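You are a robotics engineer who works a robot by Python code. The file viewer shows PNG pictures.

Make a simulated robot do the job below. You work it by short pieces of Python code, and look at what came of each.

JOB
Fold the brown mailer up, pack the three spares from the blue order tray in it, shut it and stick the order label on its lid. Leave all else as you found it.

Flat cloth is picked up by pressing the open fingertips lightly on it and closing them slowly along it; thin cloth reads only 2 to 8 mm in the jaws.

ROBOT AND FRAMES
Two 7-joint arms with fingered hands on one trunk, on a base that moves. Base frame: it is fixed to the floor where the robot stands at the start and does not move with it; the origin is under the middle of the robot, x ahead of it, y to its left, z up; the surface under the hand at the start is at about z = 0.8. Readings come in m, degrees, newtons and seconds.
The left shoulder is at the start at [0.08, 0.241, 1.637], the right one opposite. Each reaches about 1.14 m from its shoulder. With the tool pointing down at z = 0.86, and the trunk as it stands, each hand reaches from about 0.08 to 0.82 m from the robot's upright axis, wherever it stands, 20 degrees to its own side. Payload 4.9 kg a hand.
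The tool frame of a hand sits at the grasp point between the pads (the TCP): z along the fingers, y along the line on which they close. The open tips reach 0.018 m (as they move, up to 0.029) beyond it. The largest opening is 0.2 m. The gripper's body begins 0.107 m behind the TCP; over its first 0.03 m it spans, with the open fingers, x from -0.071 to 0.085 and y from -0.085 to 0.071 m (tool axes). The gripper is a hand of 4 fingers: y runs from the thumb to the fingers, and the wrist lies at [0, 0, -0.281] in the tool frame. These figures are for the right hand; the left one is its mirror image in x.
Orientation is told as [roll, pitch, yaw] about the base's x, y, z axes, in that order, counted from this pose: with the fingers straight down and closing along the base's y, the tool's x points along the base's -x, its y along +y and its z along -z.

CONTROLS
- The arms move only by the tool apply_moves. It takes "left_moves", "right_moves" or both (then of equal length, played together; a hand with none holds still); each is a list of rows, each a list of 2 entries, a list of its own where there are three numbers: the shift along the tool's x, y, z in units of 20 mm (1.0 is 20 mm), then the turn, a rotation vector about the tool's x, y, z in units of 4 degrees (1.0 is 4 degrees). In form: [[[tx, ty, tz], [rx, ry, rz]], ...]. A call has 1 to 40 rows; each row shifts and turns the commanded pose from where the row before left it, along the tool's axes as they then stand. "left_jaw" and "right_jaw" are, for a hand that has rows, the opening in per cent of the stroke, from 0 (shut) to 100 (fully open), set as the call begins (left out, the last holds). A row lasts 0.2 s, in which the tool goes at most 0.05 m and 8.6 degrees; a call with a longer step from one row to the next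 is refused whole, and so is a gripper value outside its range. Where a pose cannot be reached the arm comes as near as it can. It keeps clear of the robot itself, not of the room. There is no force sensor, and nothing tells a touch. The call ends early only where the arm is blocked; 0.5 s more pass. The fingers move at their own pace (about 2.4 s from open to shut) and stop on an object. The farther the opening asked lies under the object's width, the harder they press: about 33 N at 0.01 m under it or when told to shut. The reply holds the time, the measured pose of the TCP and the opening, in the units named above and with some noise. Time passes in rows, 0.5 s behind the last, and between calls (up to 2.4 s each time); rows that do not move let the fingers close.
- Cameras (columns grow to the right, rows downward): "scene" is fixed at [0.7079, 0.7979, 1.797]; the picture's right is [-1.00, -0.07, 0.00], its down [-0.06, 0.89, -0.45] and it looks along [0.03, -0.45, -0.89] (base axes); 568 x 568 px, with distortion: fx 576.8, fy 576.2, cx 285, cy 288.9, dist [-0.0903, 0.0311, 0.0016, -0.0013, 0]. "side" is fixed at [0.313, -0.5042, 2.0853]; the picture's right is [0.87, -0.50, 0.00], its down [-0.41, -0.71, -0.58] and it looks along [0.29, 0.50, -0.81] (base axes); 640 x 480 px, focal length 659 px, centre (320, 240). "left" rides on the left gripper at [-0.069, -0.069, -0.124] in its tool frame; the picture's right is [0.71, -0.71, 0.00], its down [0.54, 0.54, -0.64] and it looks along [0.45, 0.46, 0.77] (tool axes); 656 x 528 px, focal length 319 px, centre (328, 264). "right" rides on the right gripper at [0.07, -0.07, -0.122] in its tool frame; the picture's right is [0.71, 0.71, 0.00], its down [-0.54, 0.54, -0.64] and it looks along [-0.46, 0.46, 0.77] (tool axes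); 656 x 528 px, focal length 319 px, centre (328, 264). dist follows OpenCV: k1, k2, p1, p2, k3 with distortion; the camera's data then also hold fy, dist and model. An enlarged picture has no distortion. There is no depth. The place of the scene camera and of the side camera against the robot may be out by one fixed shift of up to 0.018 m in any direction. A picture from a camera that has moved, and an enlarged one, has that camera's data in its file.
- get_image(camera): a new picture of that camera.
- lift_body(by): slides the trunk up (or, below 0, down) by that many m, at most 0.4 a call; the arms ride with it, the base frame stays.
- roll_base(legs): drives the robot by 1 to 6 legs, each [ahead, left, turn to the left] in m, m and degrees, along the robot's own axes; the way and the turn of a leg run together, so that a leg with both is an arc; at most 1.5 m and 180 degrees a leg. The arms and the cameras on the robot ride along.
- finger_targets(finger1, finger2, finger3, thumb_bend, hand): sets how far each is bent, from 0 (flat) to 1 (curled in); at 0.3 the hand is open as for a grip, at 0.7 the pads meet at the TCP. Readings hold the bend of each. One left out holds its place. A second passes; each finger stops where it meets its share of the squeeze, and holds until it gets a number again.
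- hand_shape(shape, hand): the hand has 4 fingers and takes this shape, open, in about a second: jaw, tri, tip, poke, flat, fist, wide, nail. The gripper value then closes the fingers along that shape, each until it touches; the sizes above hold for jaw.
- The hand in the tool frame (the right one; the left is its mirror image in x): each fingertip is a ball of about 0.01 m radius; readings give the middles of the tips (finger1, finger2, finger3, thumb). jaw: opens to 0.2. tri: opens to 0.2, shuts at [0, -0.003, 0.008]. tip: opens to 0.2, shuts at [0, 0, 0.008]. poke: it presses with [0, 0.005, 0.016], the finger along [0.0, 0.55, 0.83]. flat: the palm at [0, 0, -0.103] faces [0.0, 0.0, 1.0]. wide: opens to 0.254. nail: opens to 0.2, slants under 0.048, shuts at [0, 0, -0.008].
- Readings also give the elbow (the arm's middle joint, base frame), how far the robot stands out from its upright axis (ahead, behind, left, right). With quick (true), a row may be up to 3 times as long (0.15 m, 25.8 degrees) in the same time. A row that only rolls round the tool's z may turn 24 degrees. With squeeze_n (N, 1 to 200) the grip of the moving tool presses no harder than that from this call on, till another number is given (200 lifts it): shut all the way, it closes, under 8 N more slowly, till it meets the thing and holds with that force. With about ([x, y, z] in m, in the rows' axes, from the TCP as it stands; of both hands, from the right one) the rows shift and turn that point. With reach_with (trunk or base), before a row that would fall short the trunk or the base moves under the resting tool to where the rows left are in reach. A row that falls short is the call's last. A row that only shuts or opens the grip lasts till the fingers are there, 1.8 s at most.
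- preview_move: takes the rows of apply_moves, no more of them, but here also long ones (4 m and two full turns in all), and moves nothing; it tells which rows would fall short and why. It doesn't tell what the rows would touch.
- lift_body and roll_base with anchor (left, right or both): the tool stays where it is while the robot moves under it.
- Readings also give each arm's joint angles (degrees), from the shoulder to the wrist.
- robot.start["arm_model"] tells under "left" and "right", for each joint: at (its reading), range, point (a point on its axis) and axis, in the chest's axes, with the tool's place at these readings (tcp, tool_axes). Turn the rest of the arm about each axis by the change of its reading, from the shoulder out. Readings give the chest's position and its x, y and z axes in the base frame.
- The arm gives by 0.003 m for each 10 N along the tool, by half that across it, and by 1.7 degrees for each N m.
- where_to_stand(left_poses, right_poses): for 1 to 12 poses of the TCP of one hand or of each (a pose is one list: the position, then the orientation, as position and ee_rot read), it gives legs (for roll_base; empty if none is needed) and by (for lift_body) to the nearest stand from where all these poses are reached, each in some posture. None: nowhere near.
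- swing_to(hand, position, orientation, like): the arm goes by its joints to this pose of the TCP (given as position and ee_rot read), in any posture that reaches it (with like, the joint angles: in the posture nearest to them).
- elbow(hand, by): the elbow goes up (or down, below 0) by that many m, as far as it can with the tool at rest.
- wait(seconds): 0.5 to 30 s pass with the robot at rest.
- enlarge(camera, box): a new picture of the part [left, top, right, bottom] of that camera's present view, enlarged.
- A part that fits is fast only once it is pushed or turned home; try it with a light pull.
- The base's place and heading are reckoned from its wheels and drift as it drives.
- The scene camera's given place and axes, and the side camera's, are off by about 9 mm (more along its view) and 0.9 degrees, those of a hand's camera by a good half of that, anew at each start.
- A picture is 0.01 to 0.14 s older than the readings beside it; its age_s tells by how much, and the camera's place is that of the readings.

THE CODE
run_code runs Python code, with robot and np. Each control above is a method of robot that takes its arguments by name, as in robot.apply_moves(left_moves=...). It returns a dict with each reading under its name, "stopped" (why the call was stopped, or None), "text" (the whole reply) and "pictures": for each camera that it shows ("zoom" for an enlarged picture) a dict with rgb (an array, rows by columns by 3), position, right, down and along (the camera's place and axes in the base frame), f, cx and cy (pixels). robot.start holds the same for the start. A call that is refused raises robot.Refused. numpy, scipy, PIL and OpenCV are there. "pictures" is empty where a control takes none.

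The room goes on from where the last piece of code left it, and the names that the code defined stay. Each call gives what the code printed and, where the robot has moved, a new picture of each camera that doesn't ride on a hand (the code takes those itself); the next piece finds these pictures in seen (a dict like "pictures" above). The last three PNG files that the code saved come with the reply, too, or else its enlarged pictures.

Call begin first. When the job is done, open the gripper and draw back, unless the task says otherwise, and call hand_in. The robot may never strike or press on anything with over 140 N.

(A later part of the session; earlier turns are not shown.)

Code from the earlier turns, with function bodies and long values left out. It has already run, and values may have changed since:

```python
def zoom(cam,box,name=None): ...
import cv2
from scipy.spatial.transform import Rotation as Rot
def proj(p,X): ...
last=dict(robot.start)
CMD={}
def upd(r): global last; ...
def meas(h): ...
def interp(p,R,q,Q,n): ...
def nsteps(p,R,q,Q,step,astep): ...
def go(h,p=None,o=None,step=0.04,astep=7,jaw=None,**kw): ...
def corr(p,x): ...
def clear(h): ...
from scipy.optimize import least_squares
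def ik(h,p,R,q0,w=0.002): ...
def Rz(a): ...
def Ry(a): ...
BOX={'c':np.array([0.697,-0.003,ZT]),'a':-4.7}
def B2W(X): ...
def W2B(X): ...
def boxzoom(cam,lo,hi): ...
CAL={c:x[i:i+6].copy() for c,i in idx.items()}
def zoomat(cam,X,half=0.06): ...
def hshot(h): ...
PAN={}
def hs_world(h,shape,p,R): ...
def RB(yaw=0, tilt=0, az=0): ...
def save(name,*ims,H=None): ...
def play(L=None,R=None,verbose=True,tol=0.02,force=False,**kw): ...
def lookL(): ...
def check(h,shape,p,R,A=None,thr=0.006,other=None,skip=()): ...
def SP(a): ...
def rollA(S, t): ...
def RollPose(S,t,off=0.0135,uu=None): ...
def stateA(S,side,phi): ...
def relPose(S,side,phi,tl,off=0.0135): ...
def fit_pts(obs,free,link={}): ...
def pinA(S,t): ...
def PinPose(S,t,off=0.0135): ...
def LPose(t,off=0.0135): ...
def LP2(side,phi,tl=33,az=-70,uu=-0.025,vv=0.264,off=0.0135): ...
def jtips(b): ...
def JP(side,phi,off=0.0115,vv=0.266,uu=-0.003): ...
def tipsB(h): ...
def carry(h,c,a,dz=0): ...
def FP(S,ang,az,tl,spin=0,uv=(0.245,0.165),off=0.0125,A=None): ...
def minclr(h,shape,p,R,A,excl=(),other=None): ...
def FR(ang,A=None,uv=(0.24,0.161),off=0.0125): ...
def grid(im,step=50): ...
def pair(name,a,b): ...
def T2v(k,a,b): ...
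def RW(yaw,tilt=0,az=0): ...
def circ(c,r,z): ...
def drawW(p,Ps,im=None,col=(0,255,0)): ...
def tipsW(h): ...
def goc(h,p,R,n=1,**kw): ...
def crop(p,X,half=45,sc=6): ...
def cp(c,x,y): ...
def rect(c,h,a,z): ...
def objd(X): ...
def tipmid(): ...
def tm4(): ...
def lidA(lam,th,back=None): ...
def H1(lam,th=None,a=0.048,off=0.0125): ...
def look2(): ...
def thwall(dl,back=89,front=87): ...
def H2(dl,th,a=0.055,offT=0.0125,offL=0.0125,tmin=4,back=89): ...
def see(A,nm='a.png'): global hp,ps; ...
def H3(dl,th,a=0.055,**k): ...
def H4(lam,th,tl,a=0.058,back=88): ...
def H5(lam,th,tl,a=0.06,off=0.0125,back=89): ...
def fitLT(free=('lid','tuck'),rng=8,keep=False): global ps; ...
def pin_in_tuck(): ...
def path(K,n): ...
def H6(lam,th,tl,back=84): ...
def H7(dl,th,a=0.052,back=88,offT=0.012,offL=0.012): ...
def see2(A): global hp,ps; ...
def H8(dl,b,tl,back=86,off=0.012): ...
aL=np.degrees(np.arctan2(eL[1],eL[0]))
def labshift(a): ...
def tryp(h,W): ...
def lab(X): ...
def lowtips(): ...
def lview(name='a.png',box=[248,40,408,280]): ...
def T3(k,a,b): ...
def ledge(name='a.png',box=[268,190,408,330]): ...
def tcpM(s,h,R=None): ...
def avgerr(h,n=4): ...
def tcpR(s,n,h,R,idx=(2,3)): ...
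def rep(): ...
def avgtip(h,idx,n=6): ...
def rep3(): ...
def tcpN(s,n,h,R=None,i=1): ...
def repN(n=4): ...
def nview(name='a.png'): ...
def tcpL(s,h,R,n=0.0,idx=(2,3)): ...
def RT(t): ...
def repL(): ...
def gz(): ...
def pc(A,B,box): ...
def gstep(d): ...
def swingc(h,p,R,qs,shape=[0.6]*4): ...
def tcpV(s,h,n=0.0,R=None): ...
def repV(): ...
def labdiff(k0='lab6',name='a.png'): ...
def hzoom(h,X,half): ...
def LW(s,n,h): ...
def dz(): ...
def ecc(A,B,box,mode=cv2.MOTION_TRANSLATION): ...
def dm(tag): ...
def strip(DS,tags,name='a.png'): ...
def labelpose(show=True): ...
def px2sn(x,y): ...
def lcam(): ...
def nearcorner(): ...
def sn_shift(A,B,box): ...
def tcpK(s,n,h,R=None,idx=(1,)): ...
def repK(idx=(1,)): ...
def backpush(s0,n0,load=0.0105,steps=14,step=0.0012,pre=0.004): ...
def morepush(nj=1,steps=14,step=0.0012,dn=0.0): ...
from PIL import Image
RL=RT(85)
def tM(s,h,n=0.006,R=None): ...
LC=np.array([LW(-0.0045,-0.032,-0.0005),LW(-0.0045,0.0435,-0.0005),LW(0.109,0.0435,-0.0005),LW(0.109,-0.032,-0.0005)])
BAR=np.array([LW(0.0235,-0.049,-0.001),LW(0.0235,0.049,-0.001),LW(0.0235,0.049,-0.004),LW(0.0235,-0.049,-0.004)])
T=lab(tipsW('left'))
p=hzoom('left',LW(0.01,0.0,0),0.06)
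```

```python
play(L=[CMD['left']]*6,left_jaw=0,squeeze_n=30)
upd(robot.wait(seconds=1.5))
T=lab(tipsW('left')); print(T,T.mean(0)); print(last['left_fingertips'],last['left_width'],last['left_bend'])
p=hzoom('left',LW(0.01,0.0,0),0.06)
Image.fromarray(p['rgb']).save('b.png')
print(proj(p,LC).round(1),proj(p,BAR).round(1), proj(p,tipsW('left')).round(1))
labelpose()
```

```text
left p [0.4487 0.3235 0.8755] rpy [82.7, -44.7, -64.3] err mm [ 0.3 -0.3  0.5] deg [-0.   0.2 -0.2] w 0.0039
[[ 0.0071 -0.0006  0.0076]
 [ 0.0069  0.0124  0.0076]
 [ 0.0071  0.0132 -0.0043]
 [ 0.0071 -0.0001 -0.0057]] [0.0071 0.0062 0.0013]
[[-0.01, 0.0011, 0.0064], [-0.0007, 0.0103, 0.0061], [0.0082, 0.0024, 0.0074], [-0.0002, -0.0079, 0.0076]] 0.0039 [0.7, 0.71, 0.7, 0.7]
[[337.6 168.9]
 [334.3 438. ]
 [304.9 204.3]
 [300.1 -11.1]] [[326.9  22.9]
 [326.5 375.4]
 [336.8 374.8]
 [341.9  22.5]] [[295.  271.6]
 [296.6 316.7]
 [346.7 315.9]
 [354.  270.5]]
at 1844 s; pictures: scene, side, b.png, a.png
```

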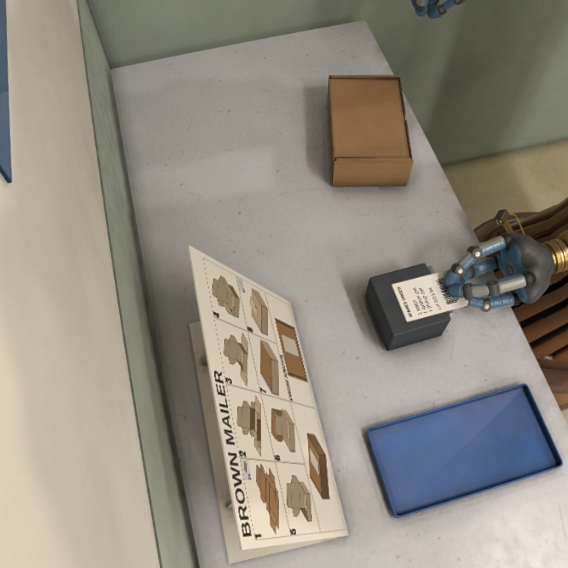

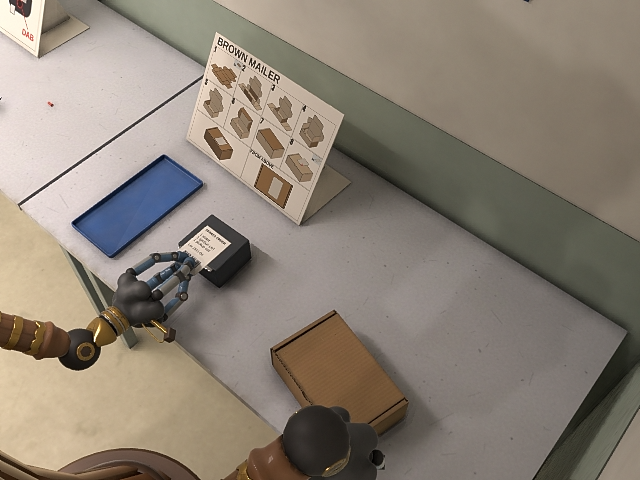

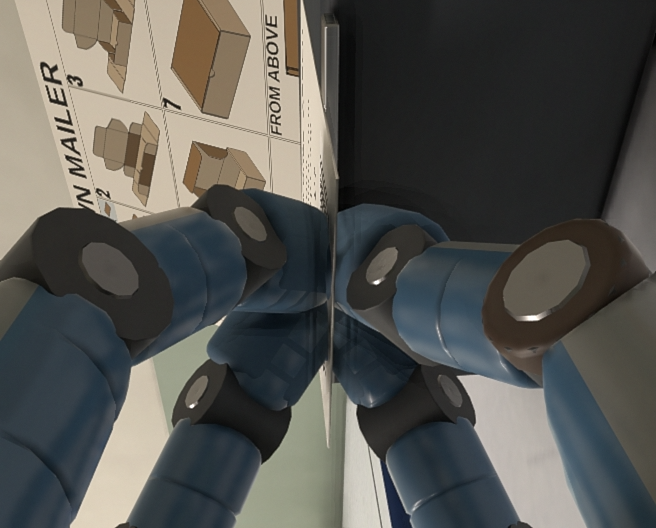

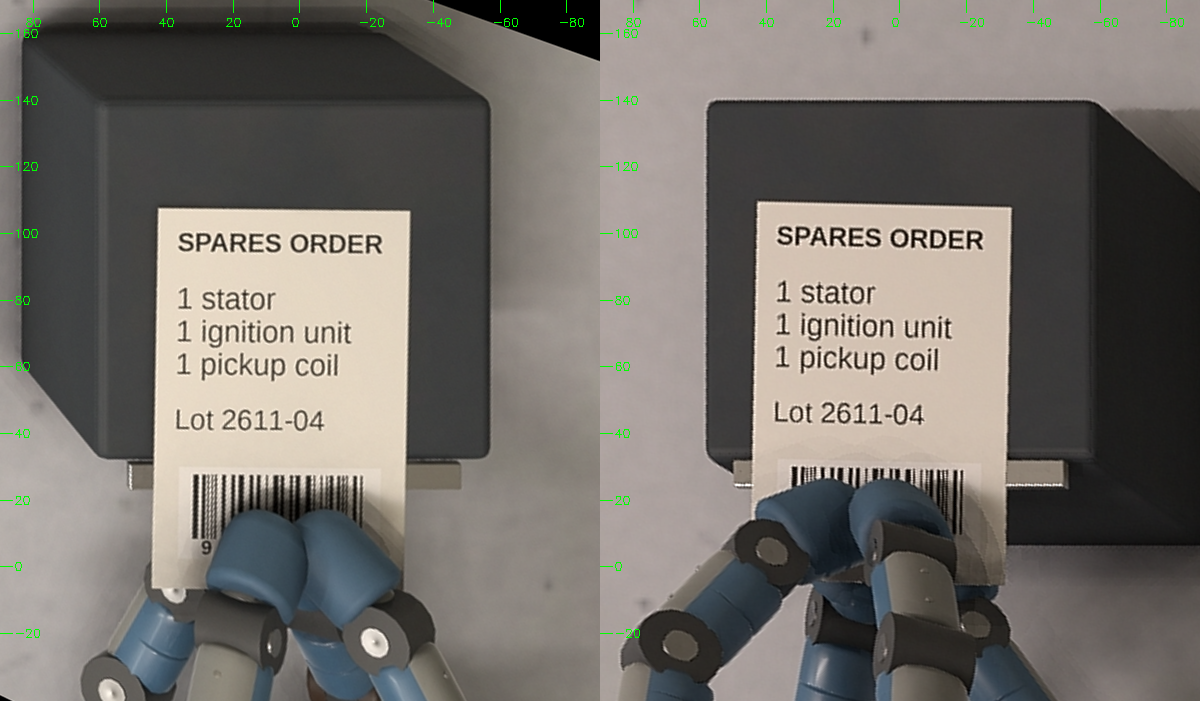

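```python
pG,RG=meas('left')
go('left',tM(0.002,0.015),RL,step=0.002,verbose=False)
T=lab(tipsW('left')); print(T,T.mean(0)); print(last['left_fingertips'],last['left_width'],last['left_bend'])
p=hzoom('left',LW(0.04,0.0,0.01),0.09)
Image.fromarray(p['rgb']).save('b.png')
labelpose()
```

```text
[[ 0.0003 -0.0006  0.0226]
 [ 0.0014  0.0129  0.0232]
 [ 0.0013  0.0138  0.0114]
 [ 0.0014  0.0005  0.01  ]] [0.0011 0.0066 0.0168]
[[-0.0098, 0.0001, 0.0054], [-0.0008, 0.0101, 0.0064], [0.0082, 0.0024, 0.0074], [-0.0002, -0.0079, 0.0076]] 0.004 [0.7, 0.71, 0.7, 0.7]
at 1847 s; pictures: scene, side, b.png, a.png
```

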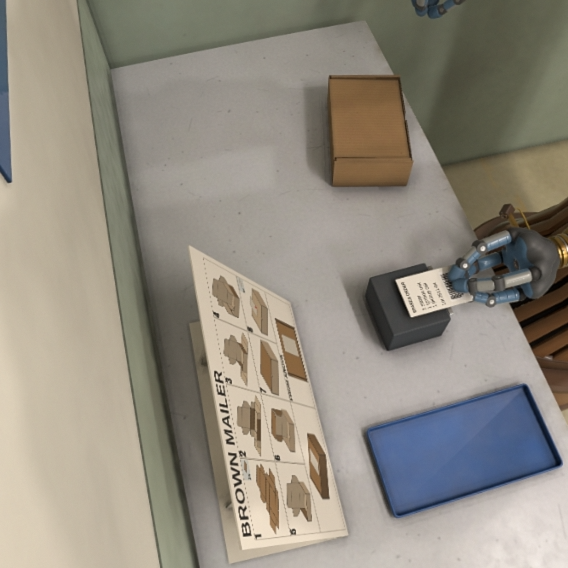

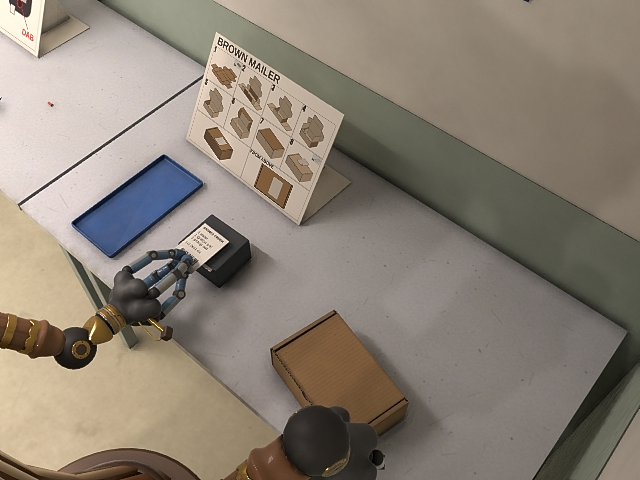

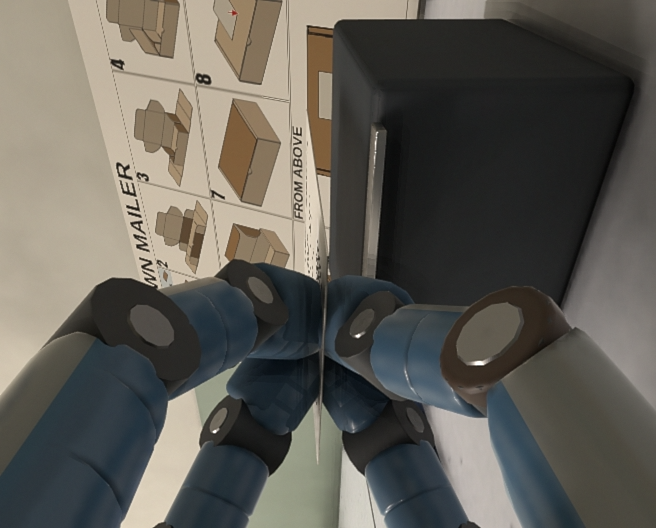

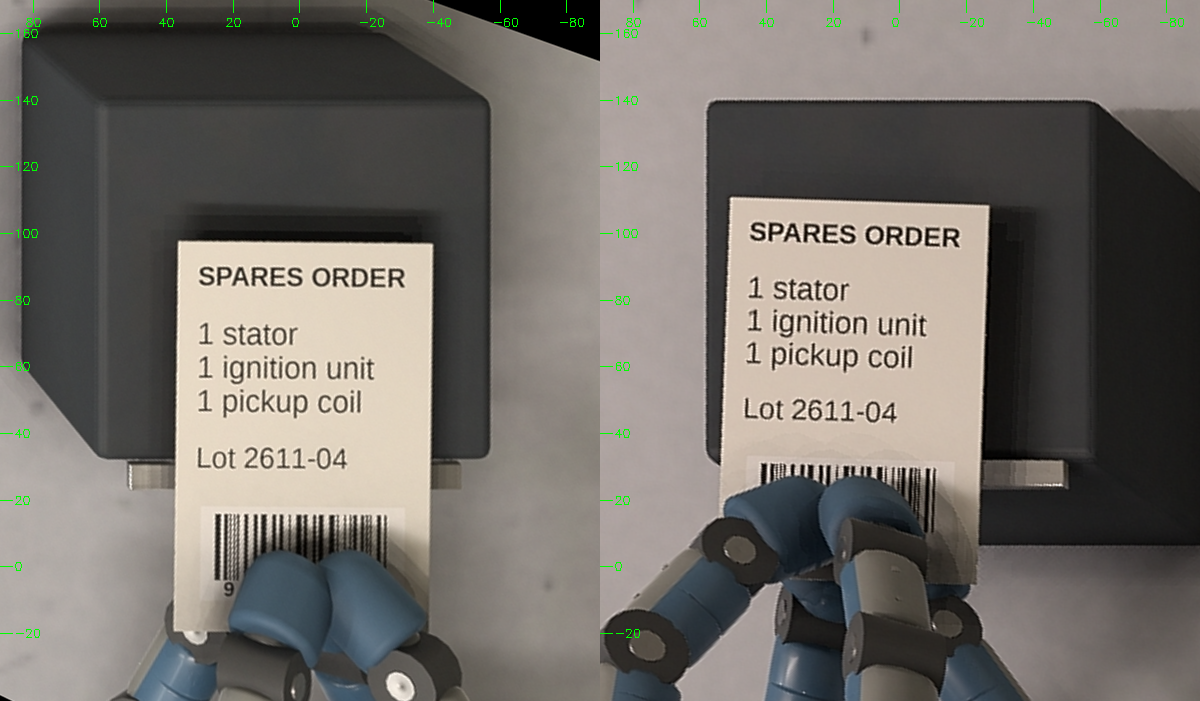

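```python
go('left',tM(-0.005,0.11),RT(83),step=0.012,verbose=True)
print(last['left_fingertips'],last['left_width'])
pl,Rl=meas('left'); X=pl+Rl[:,2]*0.05
zs=zoomat('scene',X,0.085); zd=zoomat('side',X,0.085)
Image.fromarray(zs['rgb']).save('a.png'); Image.fromarray(zd['rgb']).save('b.png')
```

```text
left p [0.4363 0.3193 0.9848] rpy [80.2, -44.8, -62.2] err mm [ 0.   0.1 -0.9] deg [-0.2 -0.1  0.1] w 0.004
[[-0.0098, 0.0001, 0.0054], [-0.0008, 0.0101, 0.0064], [0.0082, 0.0024, 0.0074], [-0.0002, -0.0079, 0.0076]] 0.004
at 1849 s; pictures: scene, side, a.png, b.png
```

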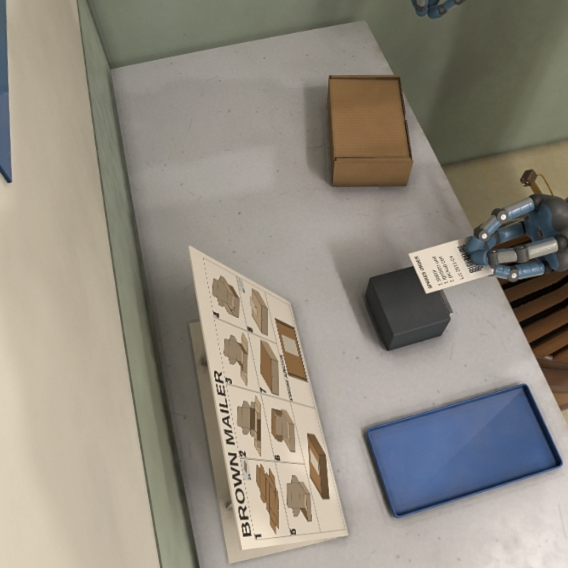

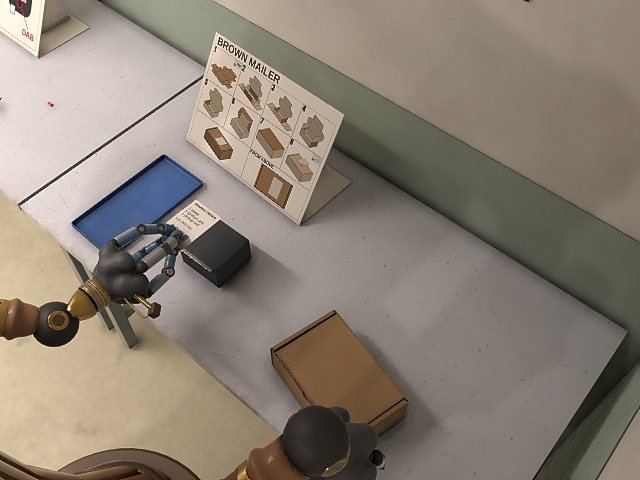

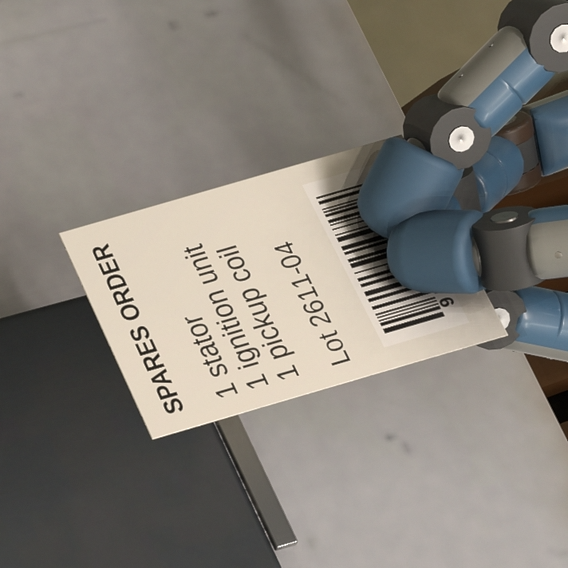

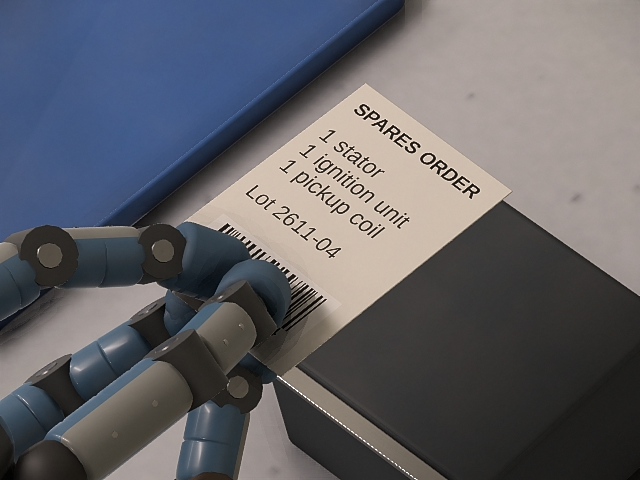

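```python
LLn,LWd=0.1134,0.076
LR=np.array([[0,-LWd/2,0],[0,LWd/2,0],[LLn,LWd/2,0],[LLn,-LWd/2,0]]) # near-right, near-left, far-left, far-right
def fitlabel(obs,x0):
    def f(x):
        C=x[:3]+LR@Rot.from_rotvec(x[3:]).as_matrix().T
        return np.concatenate([proj(p,C[i])[0]-[u,v] for p,i,u,v in obs])
    s=least_squares(f,x0); return s.x[:3],Rot.from_rotvec(s.x[3:]).as_matrix(),s.fun
o,Q,res=fitlabel([(zs,3,59.5,233.5),(zs,2,153,439),(zs,1,506,335),(zd,2,365,84),(zd,3,512,192),(zd,0,279,377)],np.r_[pl,0,0,np.radians(aL)])
C=o+LR@Q.T; print(lab(C),res.round(1),Rot.from_matrix(Q).as_euler('xyz',degrees=True))
CT=(C-pl)@Rl; print('in tool',CT.round(4))
QT=Rl.T@Q; oT=Rl.T@(o-pl)
ph=hshot('left'); im=drawW(ph,[C]); 
print(proj(ph,C).round(1))
Image.fromarray(ph['rgb']).save('a.png')
print(BOX)
```

```text
[[-0.0178 -0.0306  0.1107]
 [-0.017   0.0454  0.1123]
 [ 0.0961  0.0443  0.1046]
 [ 0.0953 -0.0317  0.103 ]] [-1.9 -1.1 -2.   0.4 -0.2 -0.6 -2.5 -0.1 -1.7  0.3 -0.8  0.6] [ 1.2352  3.9093 20.2091]
in tool [[-0.0261 -0.0258 -0.0051]
 [ 0.0262  0.0293 -0.0043]
 [ 0.0211  0.0326  0.1089]
 [-0.0312 -0.0225  0.1081]]
[[330.6 200.7]
 [325.9 320.6]
 [319.  211.8]
 [320.1 114.2]]
{'c': array([ 0.6051, -0.0633,  0.8   ]), 'a': np.float64(4.862623847570498)}
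at 1849 s; pictures: a.png
```

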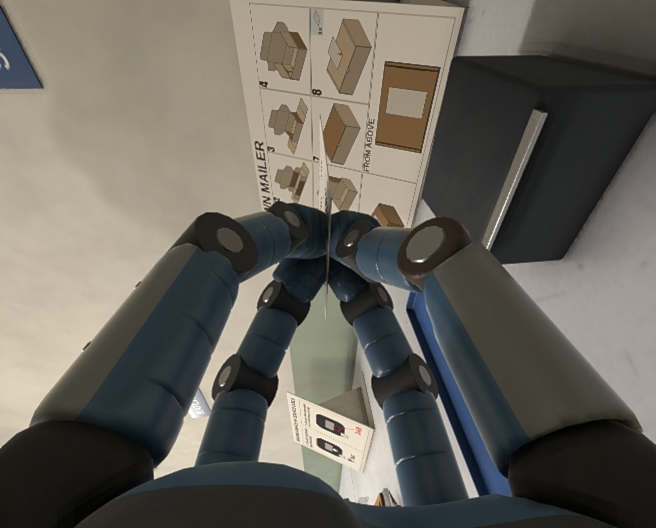

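```python
zc=corr(zoom('left',[365,45,460,170]),CAL['left']); Image.fromarray(zc['rgb']).save('a.png')
def hlid(u): return 0.079+(u+0.072)/0.151*0.004
def boxtop(name='b.png',extra=[]):
    out=[]
    for cam in ('scene','side'):
        p=boxzoom(cam,[-0.1,-0.13,0.07],[0.1,0.13,0.09])
        us=np.arange(0.105,-0.105,-0.0004); vs=np.arange(0.135,-0.135,-0.0004); U,V=np.meshgrid(us,vs,indexing='ij')
        X=B2W(np.c_[U.ravel(),V.ravel(),hlid(U.ravel())]); uv=proj(p,X).reshape(*U.shape,2).astype(np.float32)
        im=cv2.remap(p['rgb'],uv[...,0],uv[...,1],cv2.INTER_CUBIC)
        for s in np.arange(-0.1,0.101,0.02): y=int((0.105-s)/0.0004); cv2.line(im,(0,y),(12,y),(0,255,0),1); cv2.putText(im,'%d'%round(s*1000),(14,y+4),0,0.4,(0,255,0),1)
        for n in np.arange(-0.12,0.121,0.02): x=int((0.135-n)/0.0004); cv2.line(im,(x,0),(x,12),(0,255,0),1); cv2.putText(im,'%d'%round(n*1000),(x-8,26),0,0.4,(0,255,0),1)
        for P in extra: cv2.polylines(im,[np.array([[(0.135-v)/0.0004,(0.105-u)/0.0004] for u,v in P]).round().astype(np.int32)],True,(0,255,0),1)
        out.append(im)
    save(name,*out)
TG=[(-0.0567,-0.057),(-0.0567,0.019),(0.0567,0.019),(0.0567,-0.057)]
boxtop(extra=[TG])
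aB=BOX['a']
def layp(th,dh=0.0,uf=0.0567,v=-0.019,da=0.0):
    Q=Rz(aB+da)@Ry(th); F=B2W([uf,v,hlid(uf)+0.0003+dh]); R=Q@QT.T; o=F-Q[:,0]*LLn
    return o-R@oT,R
def boxclr(h,shape,p,R):
    X,r,lb=hs_world(h,shape,p,R); Y=W2B(X)
    d=np.c_[np.maximum(np.abs(Y[:,0])-0.079,0),np.maximum(np.abs(Y[:,1])-0.11,0),Y[:,2]-hlid(Y[:,0].clip(-0.08,0.08))]
    dist=np.where(d[:,2]>0,np.linalg.norm(d,axis=1),np.where(np.hypot(d[:,0],d[:,1])>0,np.hypot(d[:,0],d[:,1]),d[:,2]))-r
    i=dist.argmin(); return round(dist[i]*1000,1),lb[i],Y[i].round(3)
for th in (14,16,18,20,22):
    p,R=layp(th); print(th,W2B(p).round(4),R[:,2].round(2),boxclr('left',[0.7]*4,p,R),boxclr('left',[0.66]*4,p,R))
```

```text
14 [-0.0491 -0.0203  0.1077] [ 0.95  0.09 -0.29] (np.float64(-0.8), 'f2.1', array([-0.078,  0.004,  0.09 ])) (np.float64(-6.7), 'f2.1', array([-0.08 ,  0.01 ,  0.083]))
16 [-0.0482 -0.0203  0.1113] [ 0.94  0.09 -0.33] (np.float64(3.9), 'f2.1', array([-0.078,  0.004,  0.094])) (np.float64(-2.0), 'f2.1', array([-0.08 ,  0.01 ,  0.088]))
18 [-0.0471 -0.0203  0.115 ] [ 0.93  0.09 -0.36] (np.float64(8.6), 'f2.1', array([-0.077,  0.004,  0.099])) (np.float64(2.7), 'f2.1', array([-0.08 ,  0.01 ,  0.093]))
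20 [-0.0459 -0.0203  0.1186] [ 0.92  0.09 -0.39] (np.float64(13.1), 'f2.2', array([-0.067,  0.   ,  0.104])) (np.float64(7.2), 'f2.2', array([-0.07 ,  0.007,  0.098]))
22 [-0.0446 -0.0203  0.1221] [ 0.9   0.09 -0.42] (np.float64(17.3), 'f2.2', array([-0.066,  0.   ,  0.108])) (np.float64(11.6), 'f2.2', array([-0.069,  0.007,  0.102]))
at 1849 s; pictures: a.png, b.png
```

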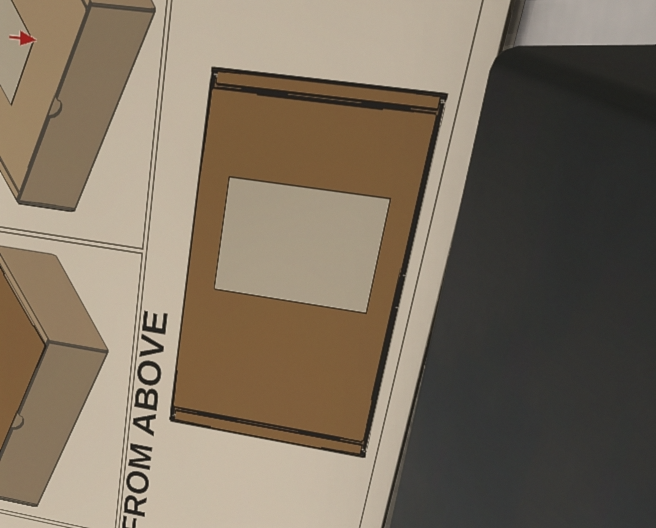

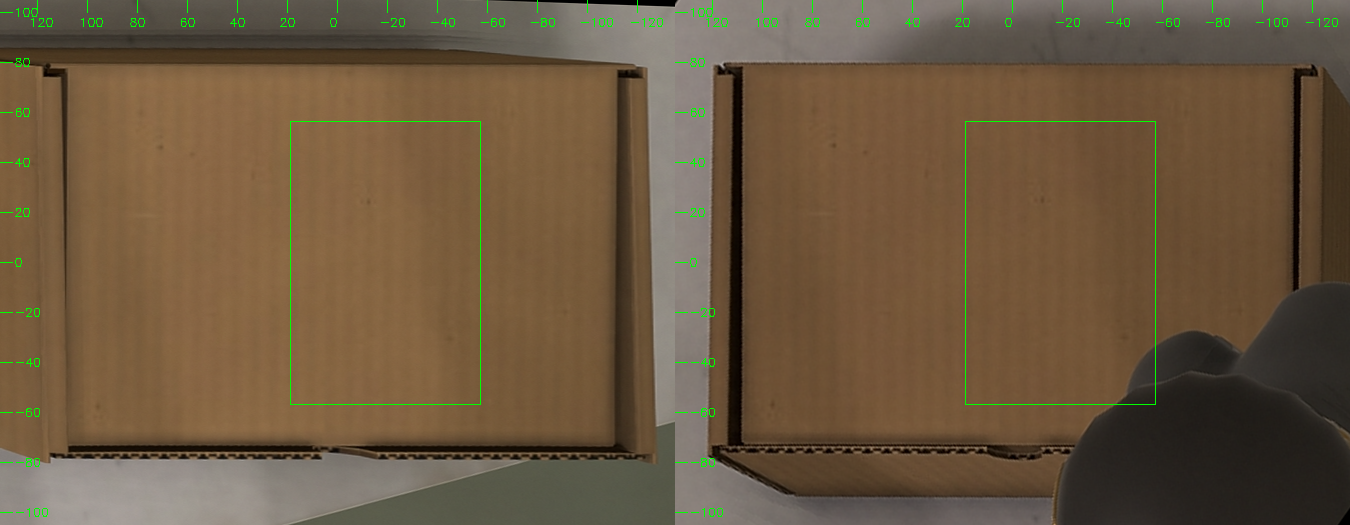

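```python
Hm=cv2.getPerspectiveTransform(np.float32([[212,68],[447,94],[365,457],[171,420]]),np.float32([[0.079,-0.1225],[-0.079,-0.1225],[-0.079,0.1185],[0.079,0.1185]]))
Lc=cv2.perspectiveTransform(np.float32([[[229,177],[390,198],[366,313],[215,289]]]),Hm)[0]; print(Lc,Lc.mean(0))
pL_,RL_=layp(19,uf=0.0585,v=-0.021)
for yaw,tilt,az in [(45,0,0),(45,10,0),(45,15,90),(45,18,0),(0,0,0),(45,15,180)]:
    R=RB(yaw,tilt,az); p=B2W([0.042,-0.021,0.083+0.024])
    print(yaw,tilt,az,'|',check('right',[0.7]*4,p,R,thr=0.04,other=('left',[0.66]*4,pL_,RL_),skip=tuple(PAN)))
    q,e=ik('right',p,R,last['right_joint angles']); print('   ',q.round(),round(e,3))
tryp('left',[layp(10,0.10,v=0.2),layp(17,0.08),layp(19,0.0)])
```

```text
[[ 0.0574 -0.059 ]
 [-0.0569 -0.0594]
 [-0.0569  0.0155]
 [ 0.0569  0.0156]] [ 0.0001 -0.0218]
45 0 0 | hand/f0.0:21 hand/f0.1:15 hand/f0.2:21 hand/f1.0:23 hand/f1.1:17 hand/f1.2:22
    [ -22.   19.    8.   75.   -3.  -93. -126.] 0.001
45 10 0 | hand/f0.0:10 hand/f0.1:8 hand/f0.2:20 hand/f1.0:11 hand/f1.1:9 hand/f1.2:20 hand/palm:29
    [ -26.   12.   11.   83.   -4.  -85. -125.] 0.001
45 15 90 | hand/f0.0:22 hand/f0.1:17 hand/f0.2:22 hand/f1.0:25 hand/f1.1:16 hand/f1.2:21 hand/f1.tip:40
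    [ -19.   18.   14.   75.   11.  -92. -134.] 0.001
45 18 0 | hand/f0.0:1 hand/f0.1:1 hand/f0.2:19 hand/f1.0:3 hand/f1.1:3 hand/f1.2:20 hand/palm:13
    [ -30.    7.   14.   88.   -5.  -77. -124.] 0.001
0 0 0 | hand/f0.0:12 hand/f0.1:4 hand/f0.2:14 hand/f0.tip:39
    [-26.  19.  14.  75.  -5. -93. -83.] 0.001
45 15 180 | hand/f0.0:39 hand/f0.1:24 hand/f0.2:24 hand/f0.tip:38 hand/f1.1:25 hand/f1.2:25 hand/f1.tip:38
    [ -17.   30.    4.   56.   -0. -101. -126.] 0.002
14 every row is in reach
left fingertips at the last pose, as now bent (base frame): [[0.569, -0.094, 0.921], [0.568, -0.08, 0.922], [0.564, -0.08, 0.91], [0.565, -0.093, 0.909]]
0 [-26. -37.   2. 103.  76.  44. -17.] 0.0 [[-0.14, 0.35, 1.24], [0.19, 0.2, 1.03]]
5 [-25. -26.  -5. 103.  92.  35. -39.] 0.0 [[-0.07, 0.3, 1.2], [0.27, 0.1, 1.06]]
10 [-27.  -9. -24.  92. 105.  56. -49.] 0.0 [[0.04, 0.24, 1.17], [0.29, -0.08, 1.09]]
13 [-29.  -2. -27.  76. 106.  59. -39.] 0.0 [[0.09, 0.21, 1.17], [0.3, -0.11, 1.02]]
at 1849 s; pictures: scene, side
```

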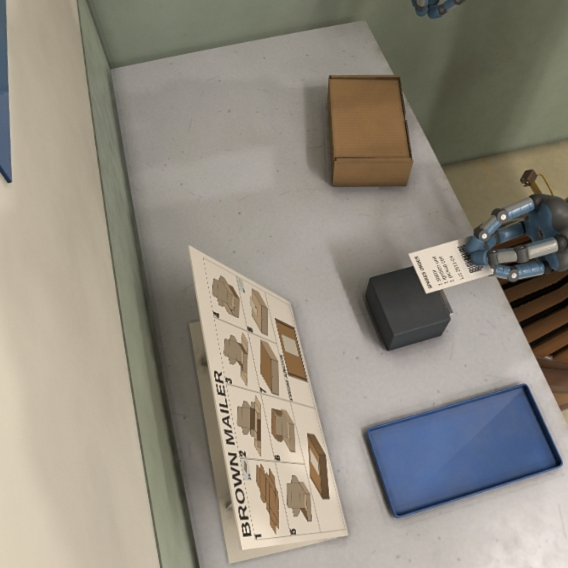

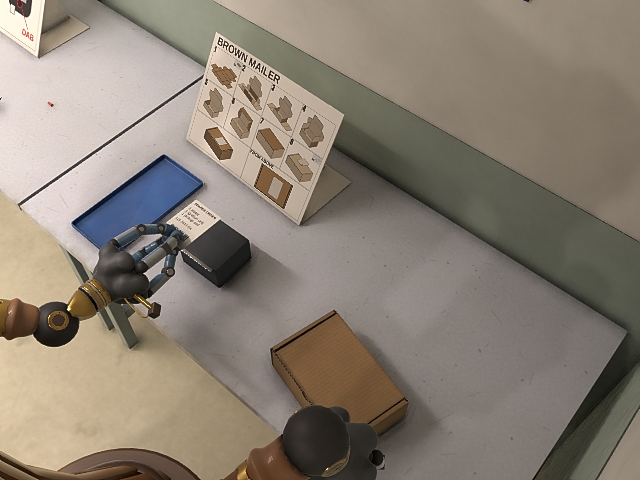

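```python
RR_=RB(45,0,0)
tryp('right',[(B2W([0.09,-0.08,0.24]),RR_)])
go('right',B2W([0.09,-0.08,0.24]),RR_,jaw=0,squeeze_n=20); clear('right')
print(last['right_fingertips'])
P=[]; p0,R0_=CMD['left']
for p,R in [layp(10,0.10,v=0.2),layp(17,0.07,v=-0.0218),layp(19,0.04,v=-0.0218)]:
    P+=interp(p0,R0_,p,R,nsteps(p0,R0_,p,R,0.025,4)); p0,R0_=p,R
play(L=P)
print(last['left_fingertips'],last['left_width'],last['left_joint angles'])
pl,Rl=meas('left'); C=pl+CT@Rl.T; print(W2B(C).round(4))
ph=hzoom('left',C.mean(0),0.09); pr=hshot('right')
save('a.png',drawW(ph,[C]),drawW(pr,[C]))
```

```text
13 every row is in reach
right fingertips at the last pose, as now bent (base frame): [[0.692, -0.149, 1.033], [0.69, -0.127, 1.033], [0.712, -0.125, 1.033], [0.714, -0.147, 1.033]]
0 [ -28.   -9.   29.  121.   10. -100.  -59.] 0.0 [[0.06, -0.28, 1.17], [0.45, -0.27, 1.29]]
5 [ -28.    7.   28.  107.    2. -107.  -94.] 0.0 [[0.17, -0.22, 1.18], [0.56, -0.22, 1.31]]
10 [ -23.   21.   20.   90.   -5. -109. -125.] 0.0 [[0.26, -0.18, 1.21], [0.66, -0.16, 1.32]]
12 [ -21.   26.   16.   83.   -8. -108. -136.] 0.0 [[0.3, -0.17, 1.23], [0.7, -0.14, 1.32]]
right p [ 0.7021 -0.1353  1.0402] rpy [0.2, 0.0, 50.0] err mm [0.6 0.1 0.2] deg [0.1 0.2 0.1] w 0.0003
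right elbow [ 0.2975 -0.1643  1.2295] wall clr elbow 0.455 wrist 0.348 q [-22.5, 25.7, 18.4, 84.2, -8.2, -108.7, -136.9]
[[0.01, 0.0006, 0.0087], [0.0, 0.0106, 0.0091], [-0.0101, 0.0011, 0.0091], [0.0, -0.0094, 0.0089]]
left p [ 0.5608 -0.0916  0.9565] rpy [60.2, -41.9, -63.1] err mm [ 0.2 -1.4 -0.3] deg [ 0.3 -0.3  0.4] w 0.004
[[-0.0106, -0.0002, 0.0067], [-0.0014, 0.009, 0.0051], [0.0087, 0.0012, 0.0072], [0.0002, -0.0096, 0.0076]] 0.004 [-25.1, -3.4, -31.3, 83.7, 107.8, 61.0, -45.2]
[[-0.0503 -0.0612  0.1591]
 [-0.0507  0.0148  0.1595]
 [ 0.0567  0.0156  0.1232]
 [ 0.0572 -0.0604  0.1228]]
at 1857 s; pictures: scene, side, a.png
```

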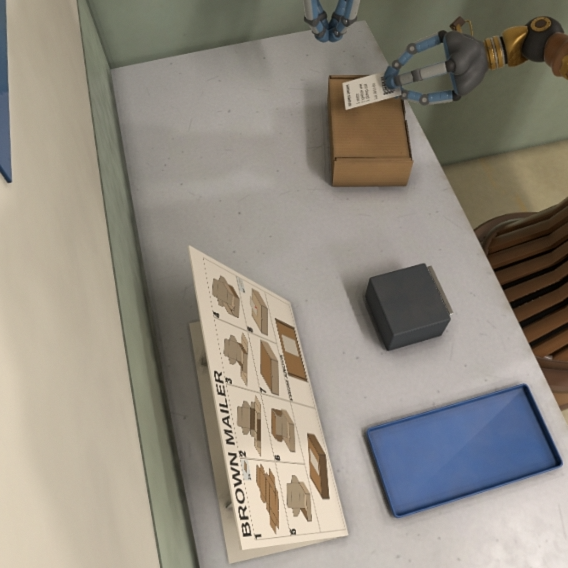

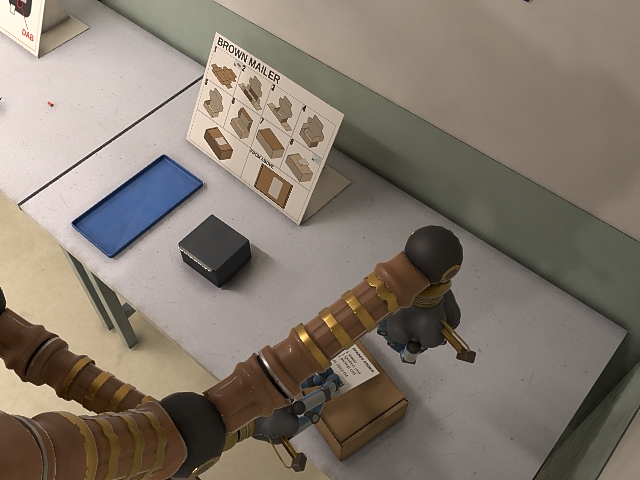

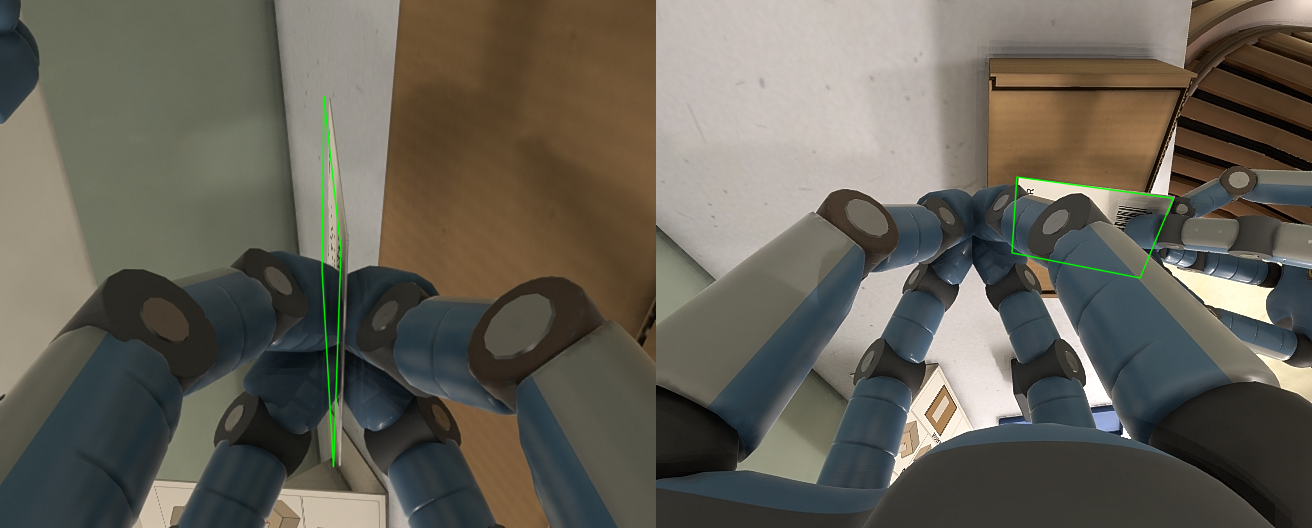

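```python
goc('left',*layp(19,0.009,v=-0.0218),step=0.008)
pl,Rl=meas('left'); C=pl+CT@Rl.T; print(W2B(C).round(4))
TG=[(-0.0567,-0.0598),(-0.0567,0.0162),(0.0567,0.0162),(0.0567,-0.0598)]
TGW=B2W([[u,v,hlid(u)] for u,v in TG])
LID=B2W([[u,v,hlid(u)] for u,v in [(-0.073,-0.112),(-0.073,0.108),(0.079,0.108),(0.079,-0.112)]])
ph=hzoom('left',C.mean(0),0.09); zs=zoomat('scene',C.mean(0),0.1); zd=zoomat('side',C.mean(0),0.1)
save('a.png',drawW(ph,[C,TGW]),drawW(zs,[C,TGW,LID]),drawW(zd,[C,TGW,LID]))
```

```text
left off mm [ 0.4 -0.7  0.1] cmd-p [0. 0. 0.]
[[-0.0501 -0.0605  0.1288]
 [-0.0503  0.0155  0.1287]
 [ 0.0568  0.0157  0.0914]
 [ 0.057  -0.0603  0.0915]]
at 1858 s; pictures: scene, side, a.png
```

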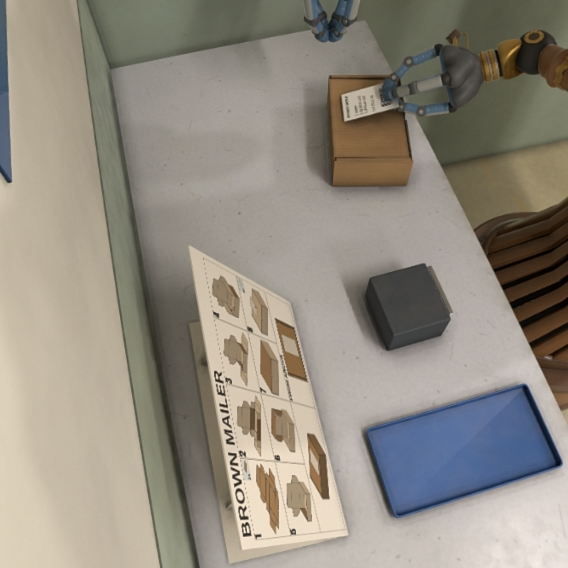

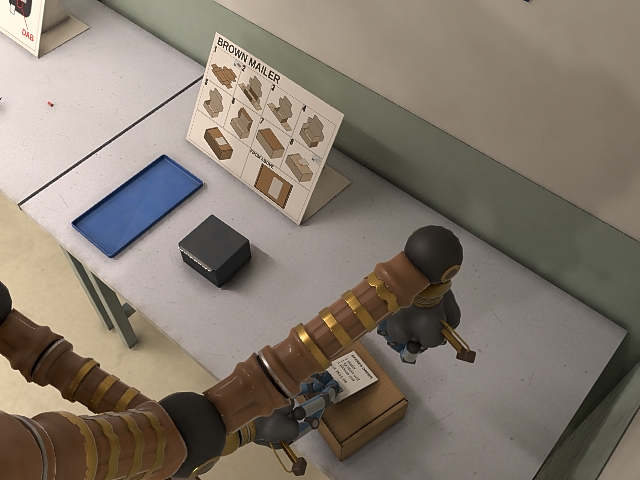

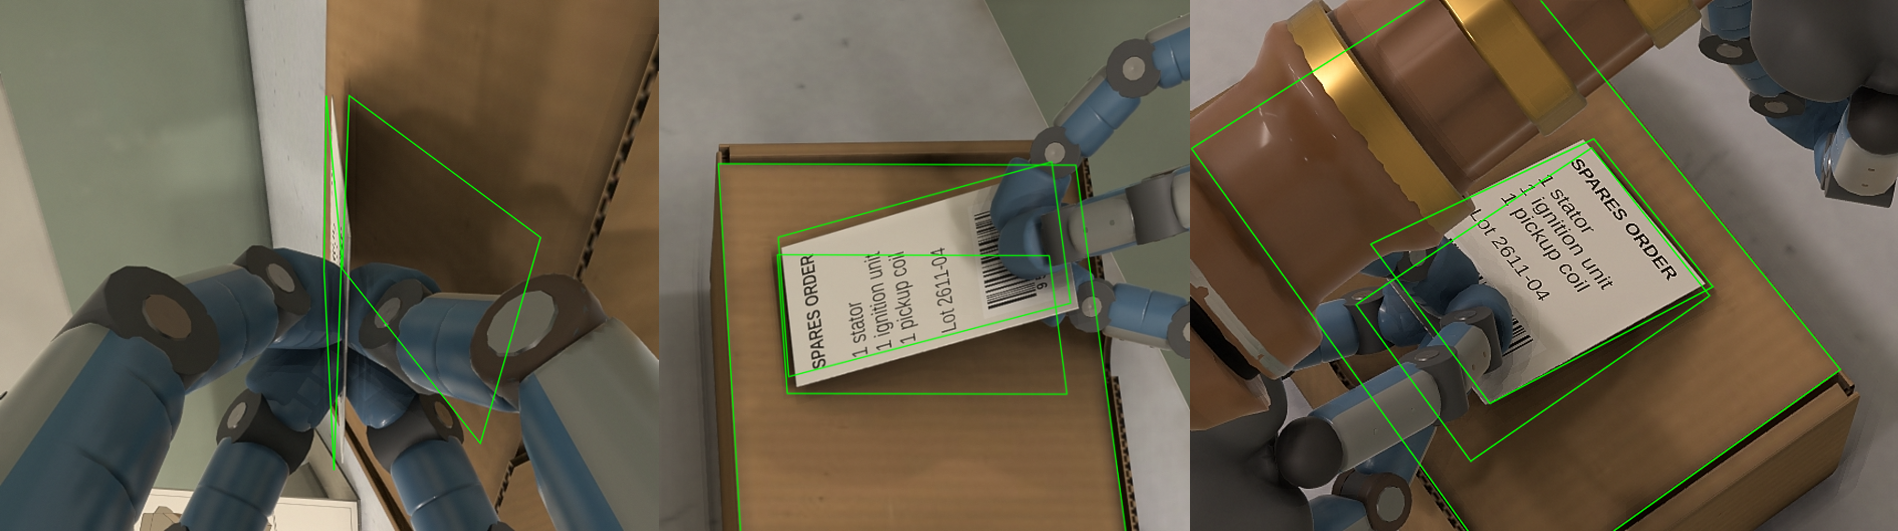

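```python
o,Q,res=fitlabel([(zs,3,131.6,265.3),(zs,2,147.6,412.9),(zs,1,450.3,330.5),(zd,2,360.7,129.3),(zd,3,465.5,258.5),(zd,0,267.6,365.2)],np.r_[pl,Rot.from_matrix(Rl@QT).as_rotvec()])
C=o+LR@Q.T; print(W2B(C).round(4),res.round(1))
CT=(C-pl)@Rl; QT=Rl.T@Q; oT=Rl.T@(o-pl)
p,R=layp(19,0.0,v=-0.0218); print(W2B(p),W2B(pl),boxclr('left',[0.7]*4,p,R),boxclr('left',[0.66]*4,p,R))
```

```text
[[-0.0515 -0.0599  0.127 ]
 [-0.0531  0.0161  0.1261]
 [ 0.0537  0.0179  0.0878]
 [ 0.0552 -0.0581  0.0887]] [-0.3 -2.3 -1.4  0.5 -3.7 -0.4 -5.4 -0.8 -0.3  1.1 -0.8  1.5]
[-0.0445 -0.0238  0.1191] [-0.0462 -0.0238  0.1259] (np.float64(13.1), 'f2.1', array([-0.074,  0.001,  0.104])) (np.float64(7.3), 'f2.2', array([-0.067,  0.004,  0.098]))
at 1858 s; pictures: none, as the robot has not moved
```

```python
p,R=layp(19,-0.0005,v=-0.0215,uf=0.0562,da=-0.5)
go('left',p,R,step=0.002)
go('right',B2W([0.062,-0.022,0.18]),RR_,verbose=False)
goc('right',B2W([0.058,-0.022,0.083+0.019+0.025]),RR_,step=0.015); clear('right')
print(W2B(tipsW('right')).round(4)); print(W2B(tipsW('left')).round(4))
pl,Rl=meas('left'); C=pl+CT@Rl.T; print(W2B(C).round(4))
ph=hzoom('left',C[2:].mean(0),0.07); zs=zoomat('scene',C.mean(0),0.1); pr=hzoom('right',C[2:].mean(0),0.06)
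save('a.png',drawW(ph,[TGW]),drawW(zs,[TGW]),drawW(pr,[TGW]))
```

```text
left p [ 0.5628 -0.0902  0.9181] rpy [60.7, -41.6, -65.3] err mm [ 0.7 -0.6 -0.4] deg [ 0.2 -0.1  0. ] w 0.0046
right off mm [-2.2 -0.9 -1.1] cmd-p [-3.   1.4 -0.4]
right elbow [ 0.2555 -0.1674  1.2086] wall clr elbow 0.466 wrist 0.412 q [-27.1, 19.9, 16.3, 76.5, -5.4, -95.6, -128.9]
[[ 0.0482 -0.0293  0.1172]
 [ 0.0482 -0.0153  0.1168]
 [ 0.062  -0.0147  0.1168]
 [ 0.0624 -0.0293  0.117 ]]
[[-0.0359 -0.0308  0.1226]
 [-0.0373 -0.0177  0.123 ]
 [-0.04   -0.0162  0.1105]
 [-0.0403 -0.0299  0.1089]]
[[-0.0511 -0.059   0.1185]
 [-0.0505  0.017   0.1188]
 [ 0.0568  0.0162  0.082 ]
 [ 0.0562 -0.0598  0.0818]]
at 1863 s; pictures: scene, side, a.png
```

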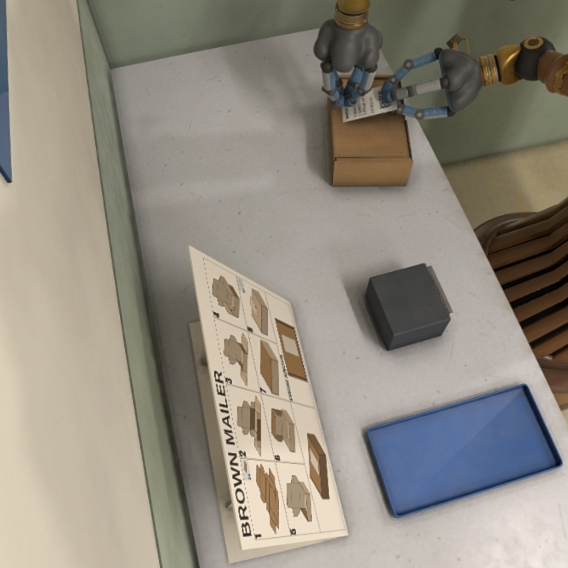

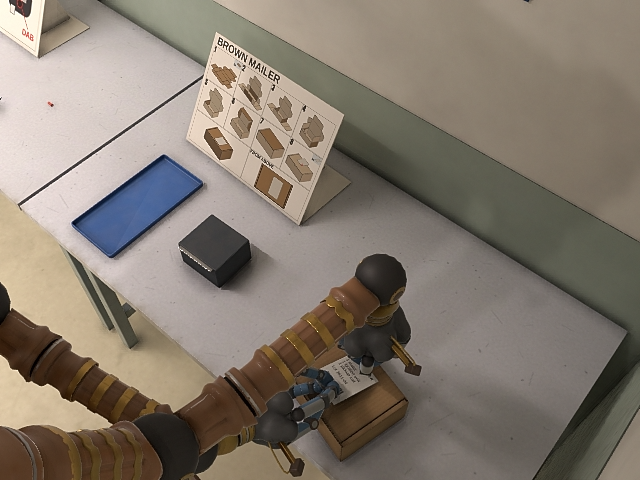

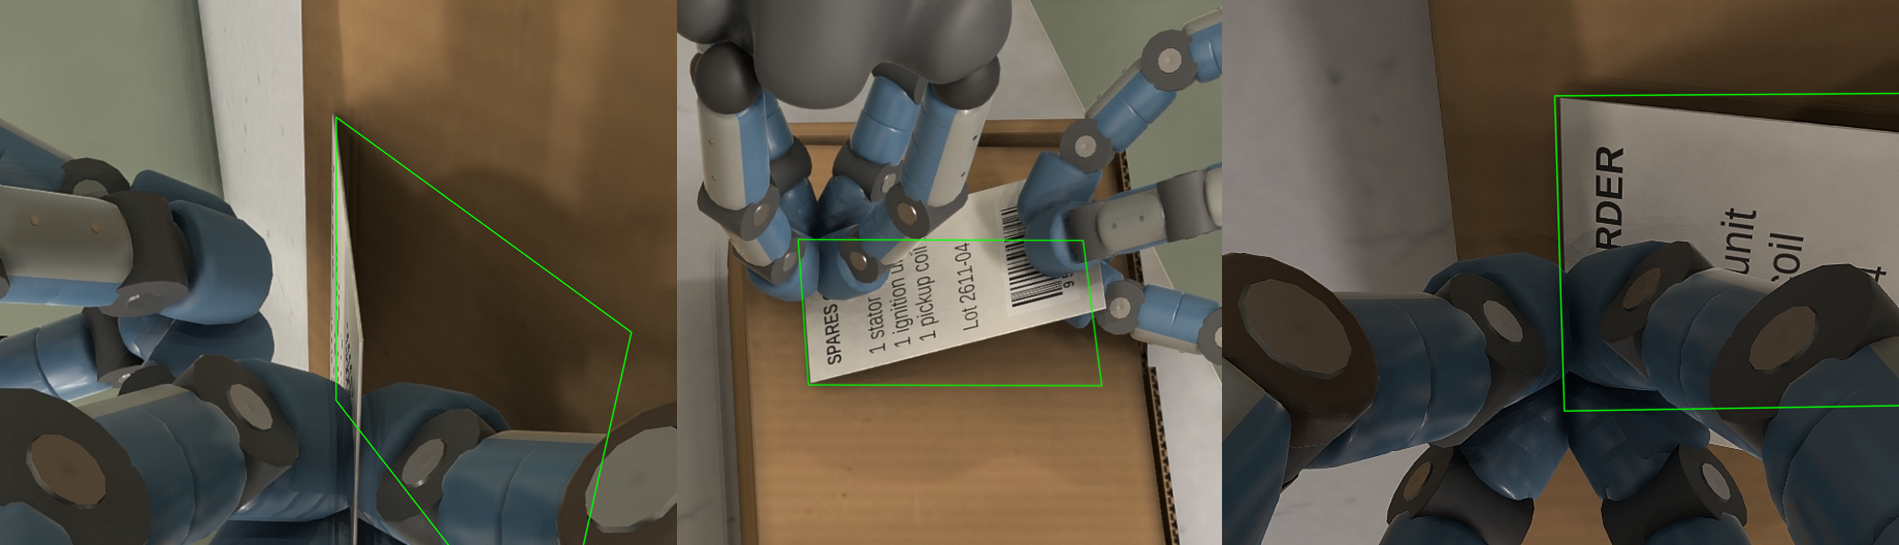

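```python
def dnR(d,step=0.003,du=0.0):
    go('right',CMD['right'][0]+Rz(aB)@np.array([du,0,-d]),CMD['right'][1],step=step,verbose=False)
    print('R tips',W2B(tipsW('right')).round(4).tolist(),'err mm',((meas('right')[0]-CMD['right'][0])*1000).round(1))
dnR(0.017,du=0.001)
dnR(0.004,0.001)
dnR(0.003,0.001)
print(W2B(tipsW('left')).round(4))
ph=hzoom('left',C[2:].mean(0),0.07); zs=zoomat('scene',C.mean(0),0.1); pr=hzoom('right',C[2:].mean(0),0.06)
save('a.png',drawW(ph,[TGW]),drawW(zs,[TGW]),drawW(pr,[TGW]))
```

```text
R tips [[0.0485, -0.028, 0.1036], [0.0484, -0.014, 0.1033], [0.0623, -0.0135, 0.1032], [0.0627, -0.028, 0.1034]] err mm [-0.  -1.1  2.7]
R tips [[0.049, -0.0271, 0.1002], [0.0484, -0.0143, 0.1004], [0.0622, -0.0137, 0.1004], [0.0626, -0.0283, 0.1006]] err mm [-0.1 -1.4  3.9]
R tips [[0.0507, -0.0281, 0.0978], [0.0501, -0.0153, 0.098], [0.0639, -0.0148, 0.098], [0.0643, -0.0294, 0.0982]] err mm [ 1.7 -2.3  4.5]
[[-0.0358 -0.0317  0.1219]
 [-0.0374 -0.0177  0.1227]
 [-0.0393 -0.0166  0.109 ]
 [-0.0404 -0.0299  0.1086]]
at 1867 s; pictures: scene, side, a.png
```

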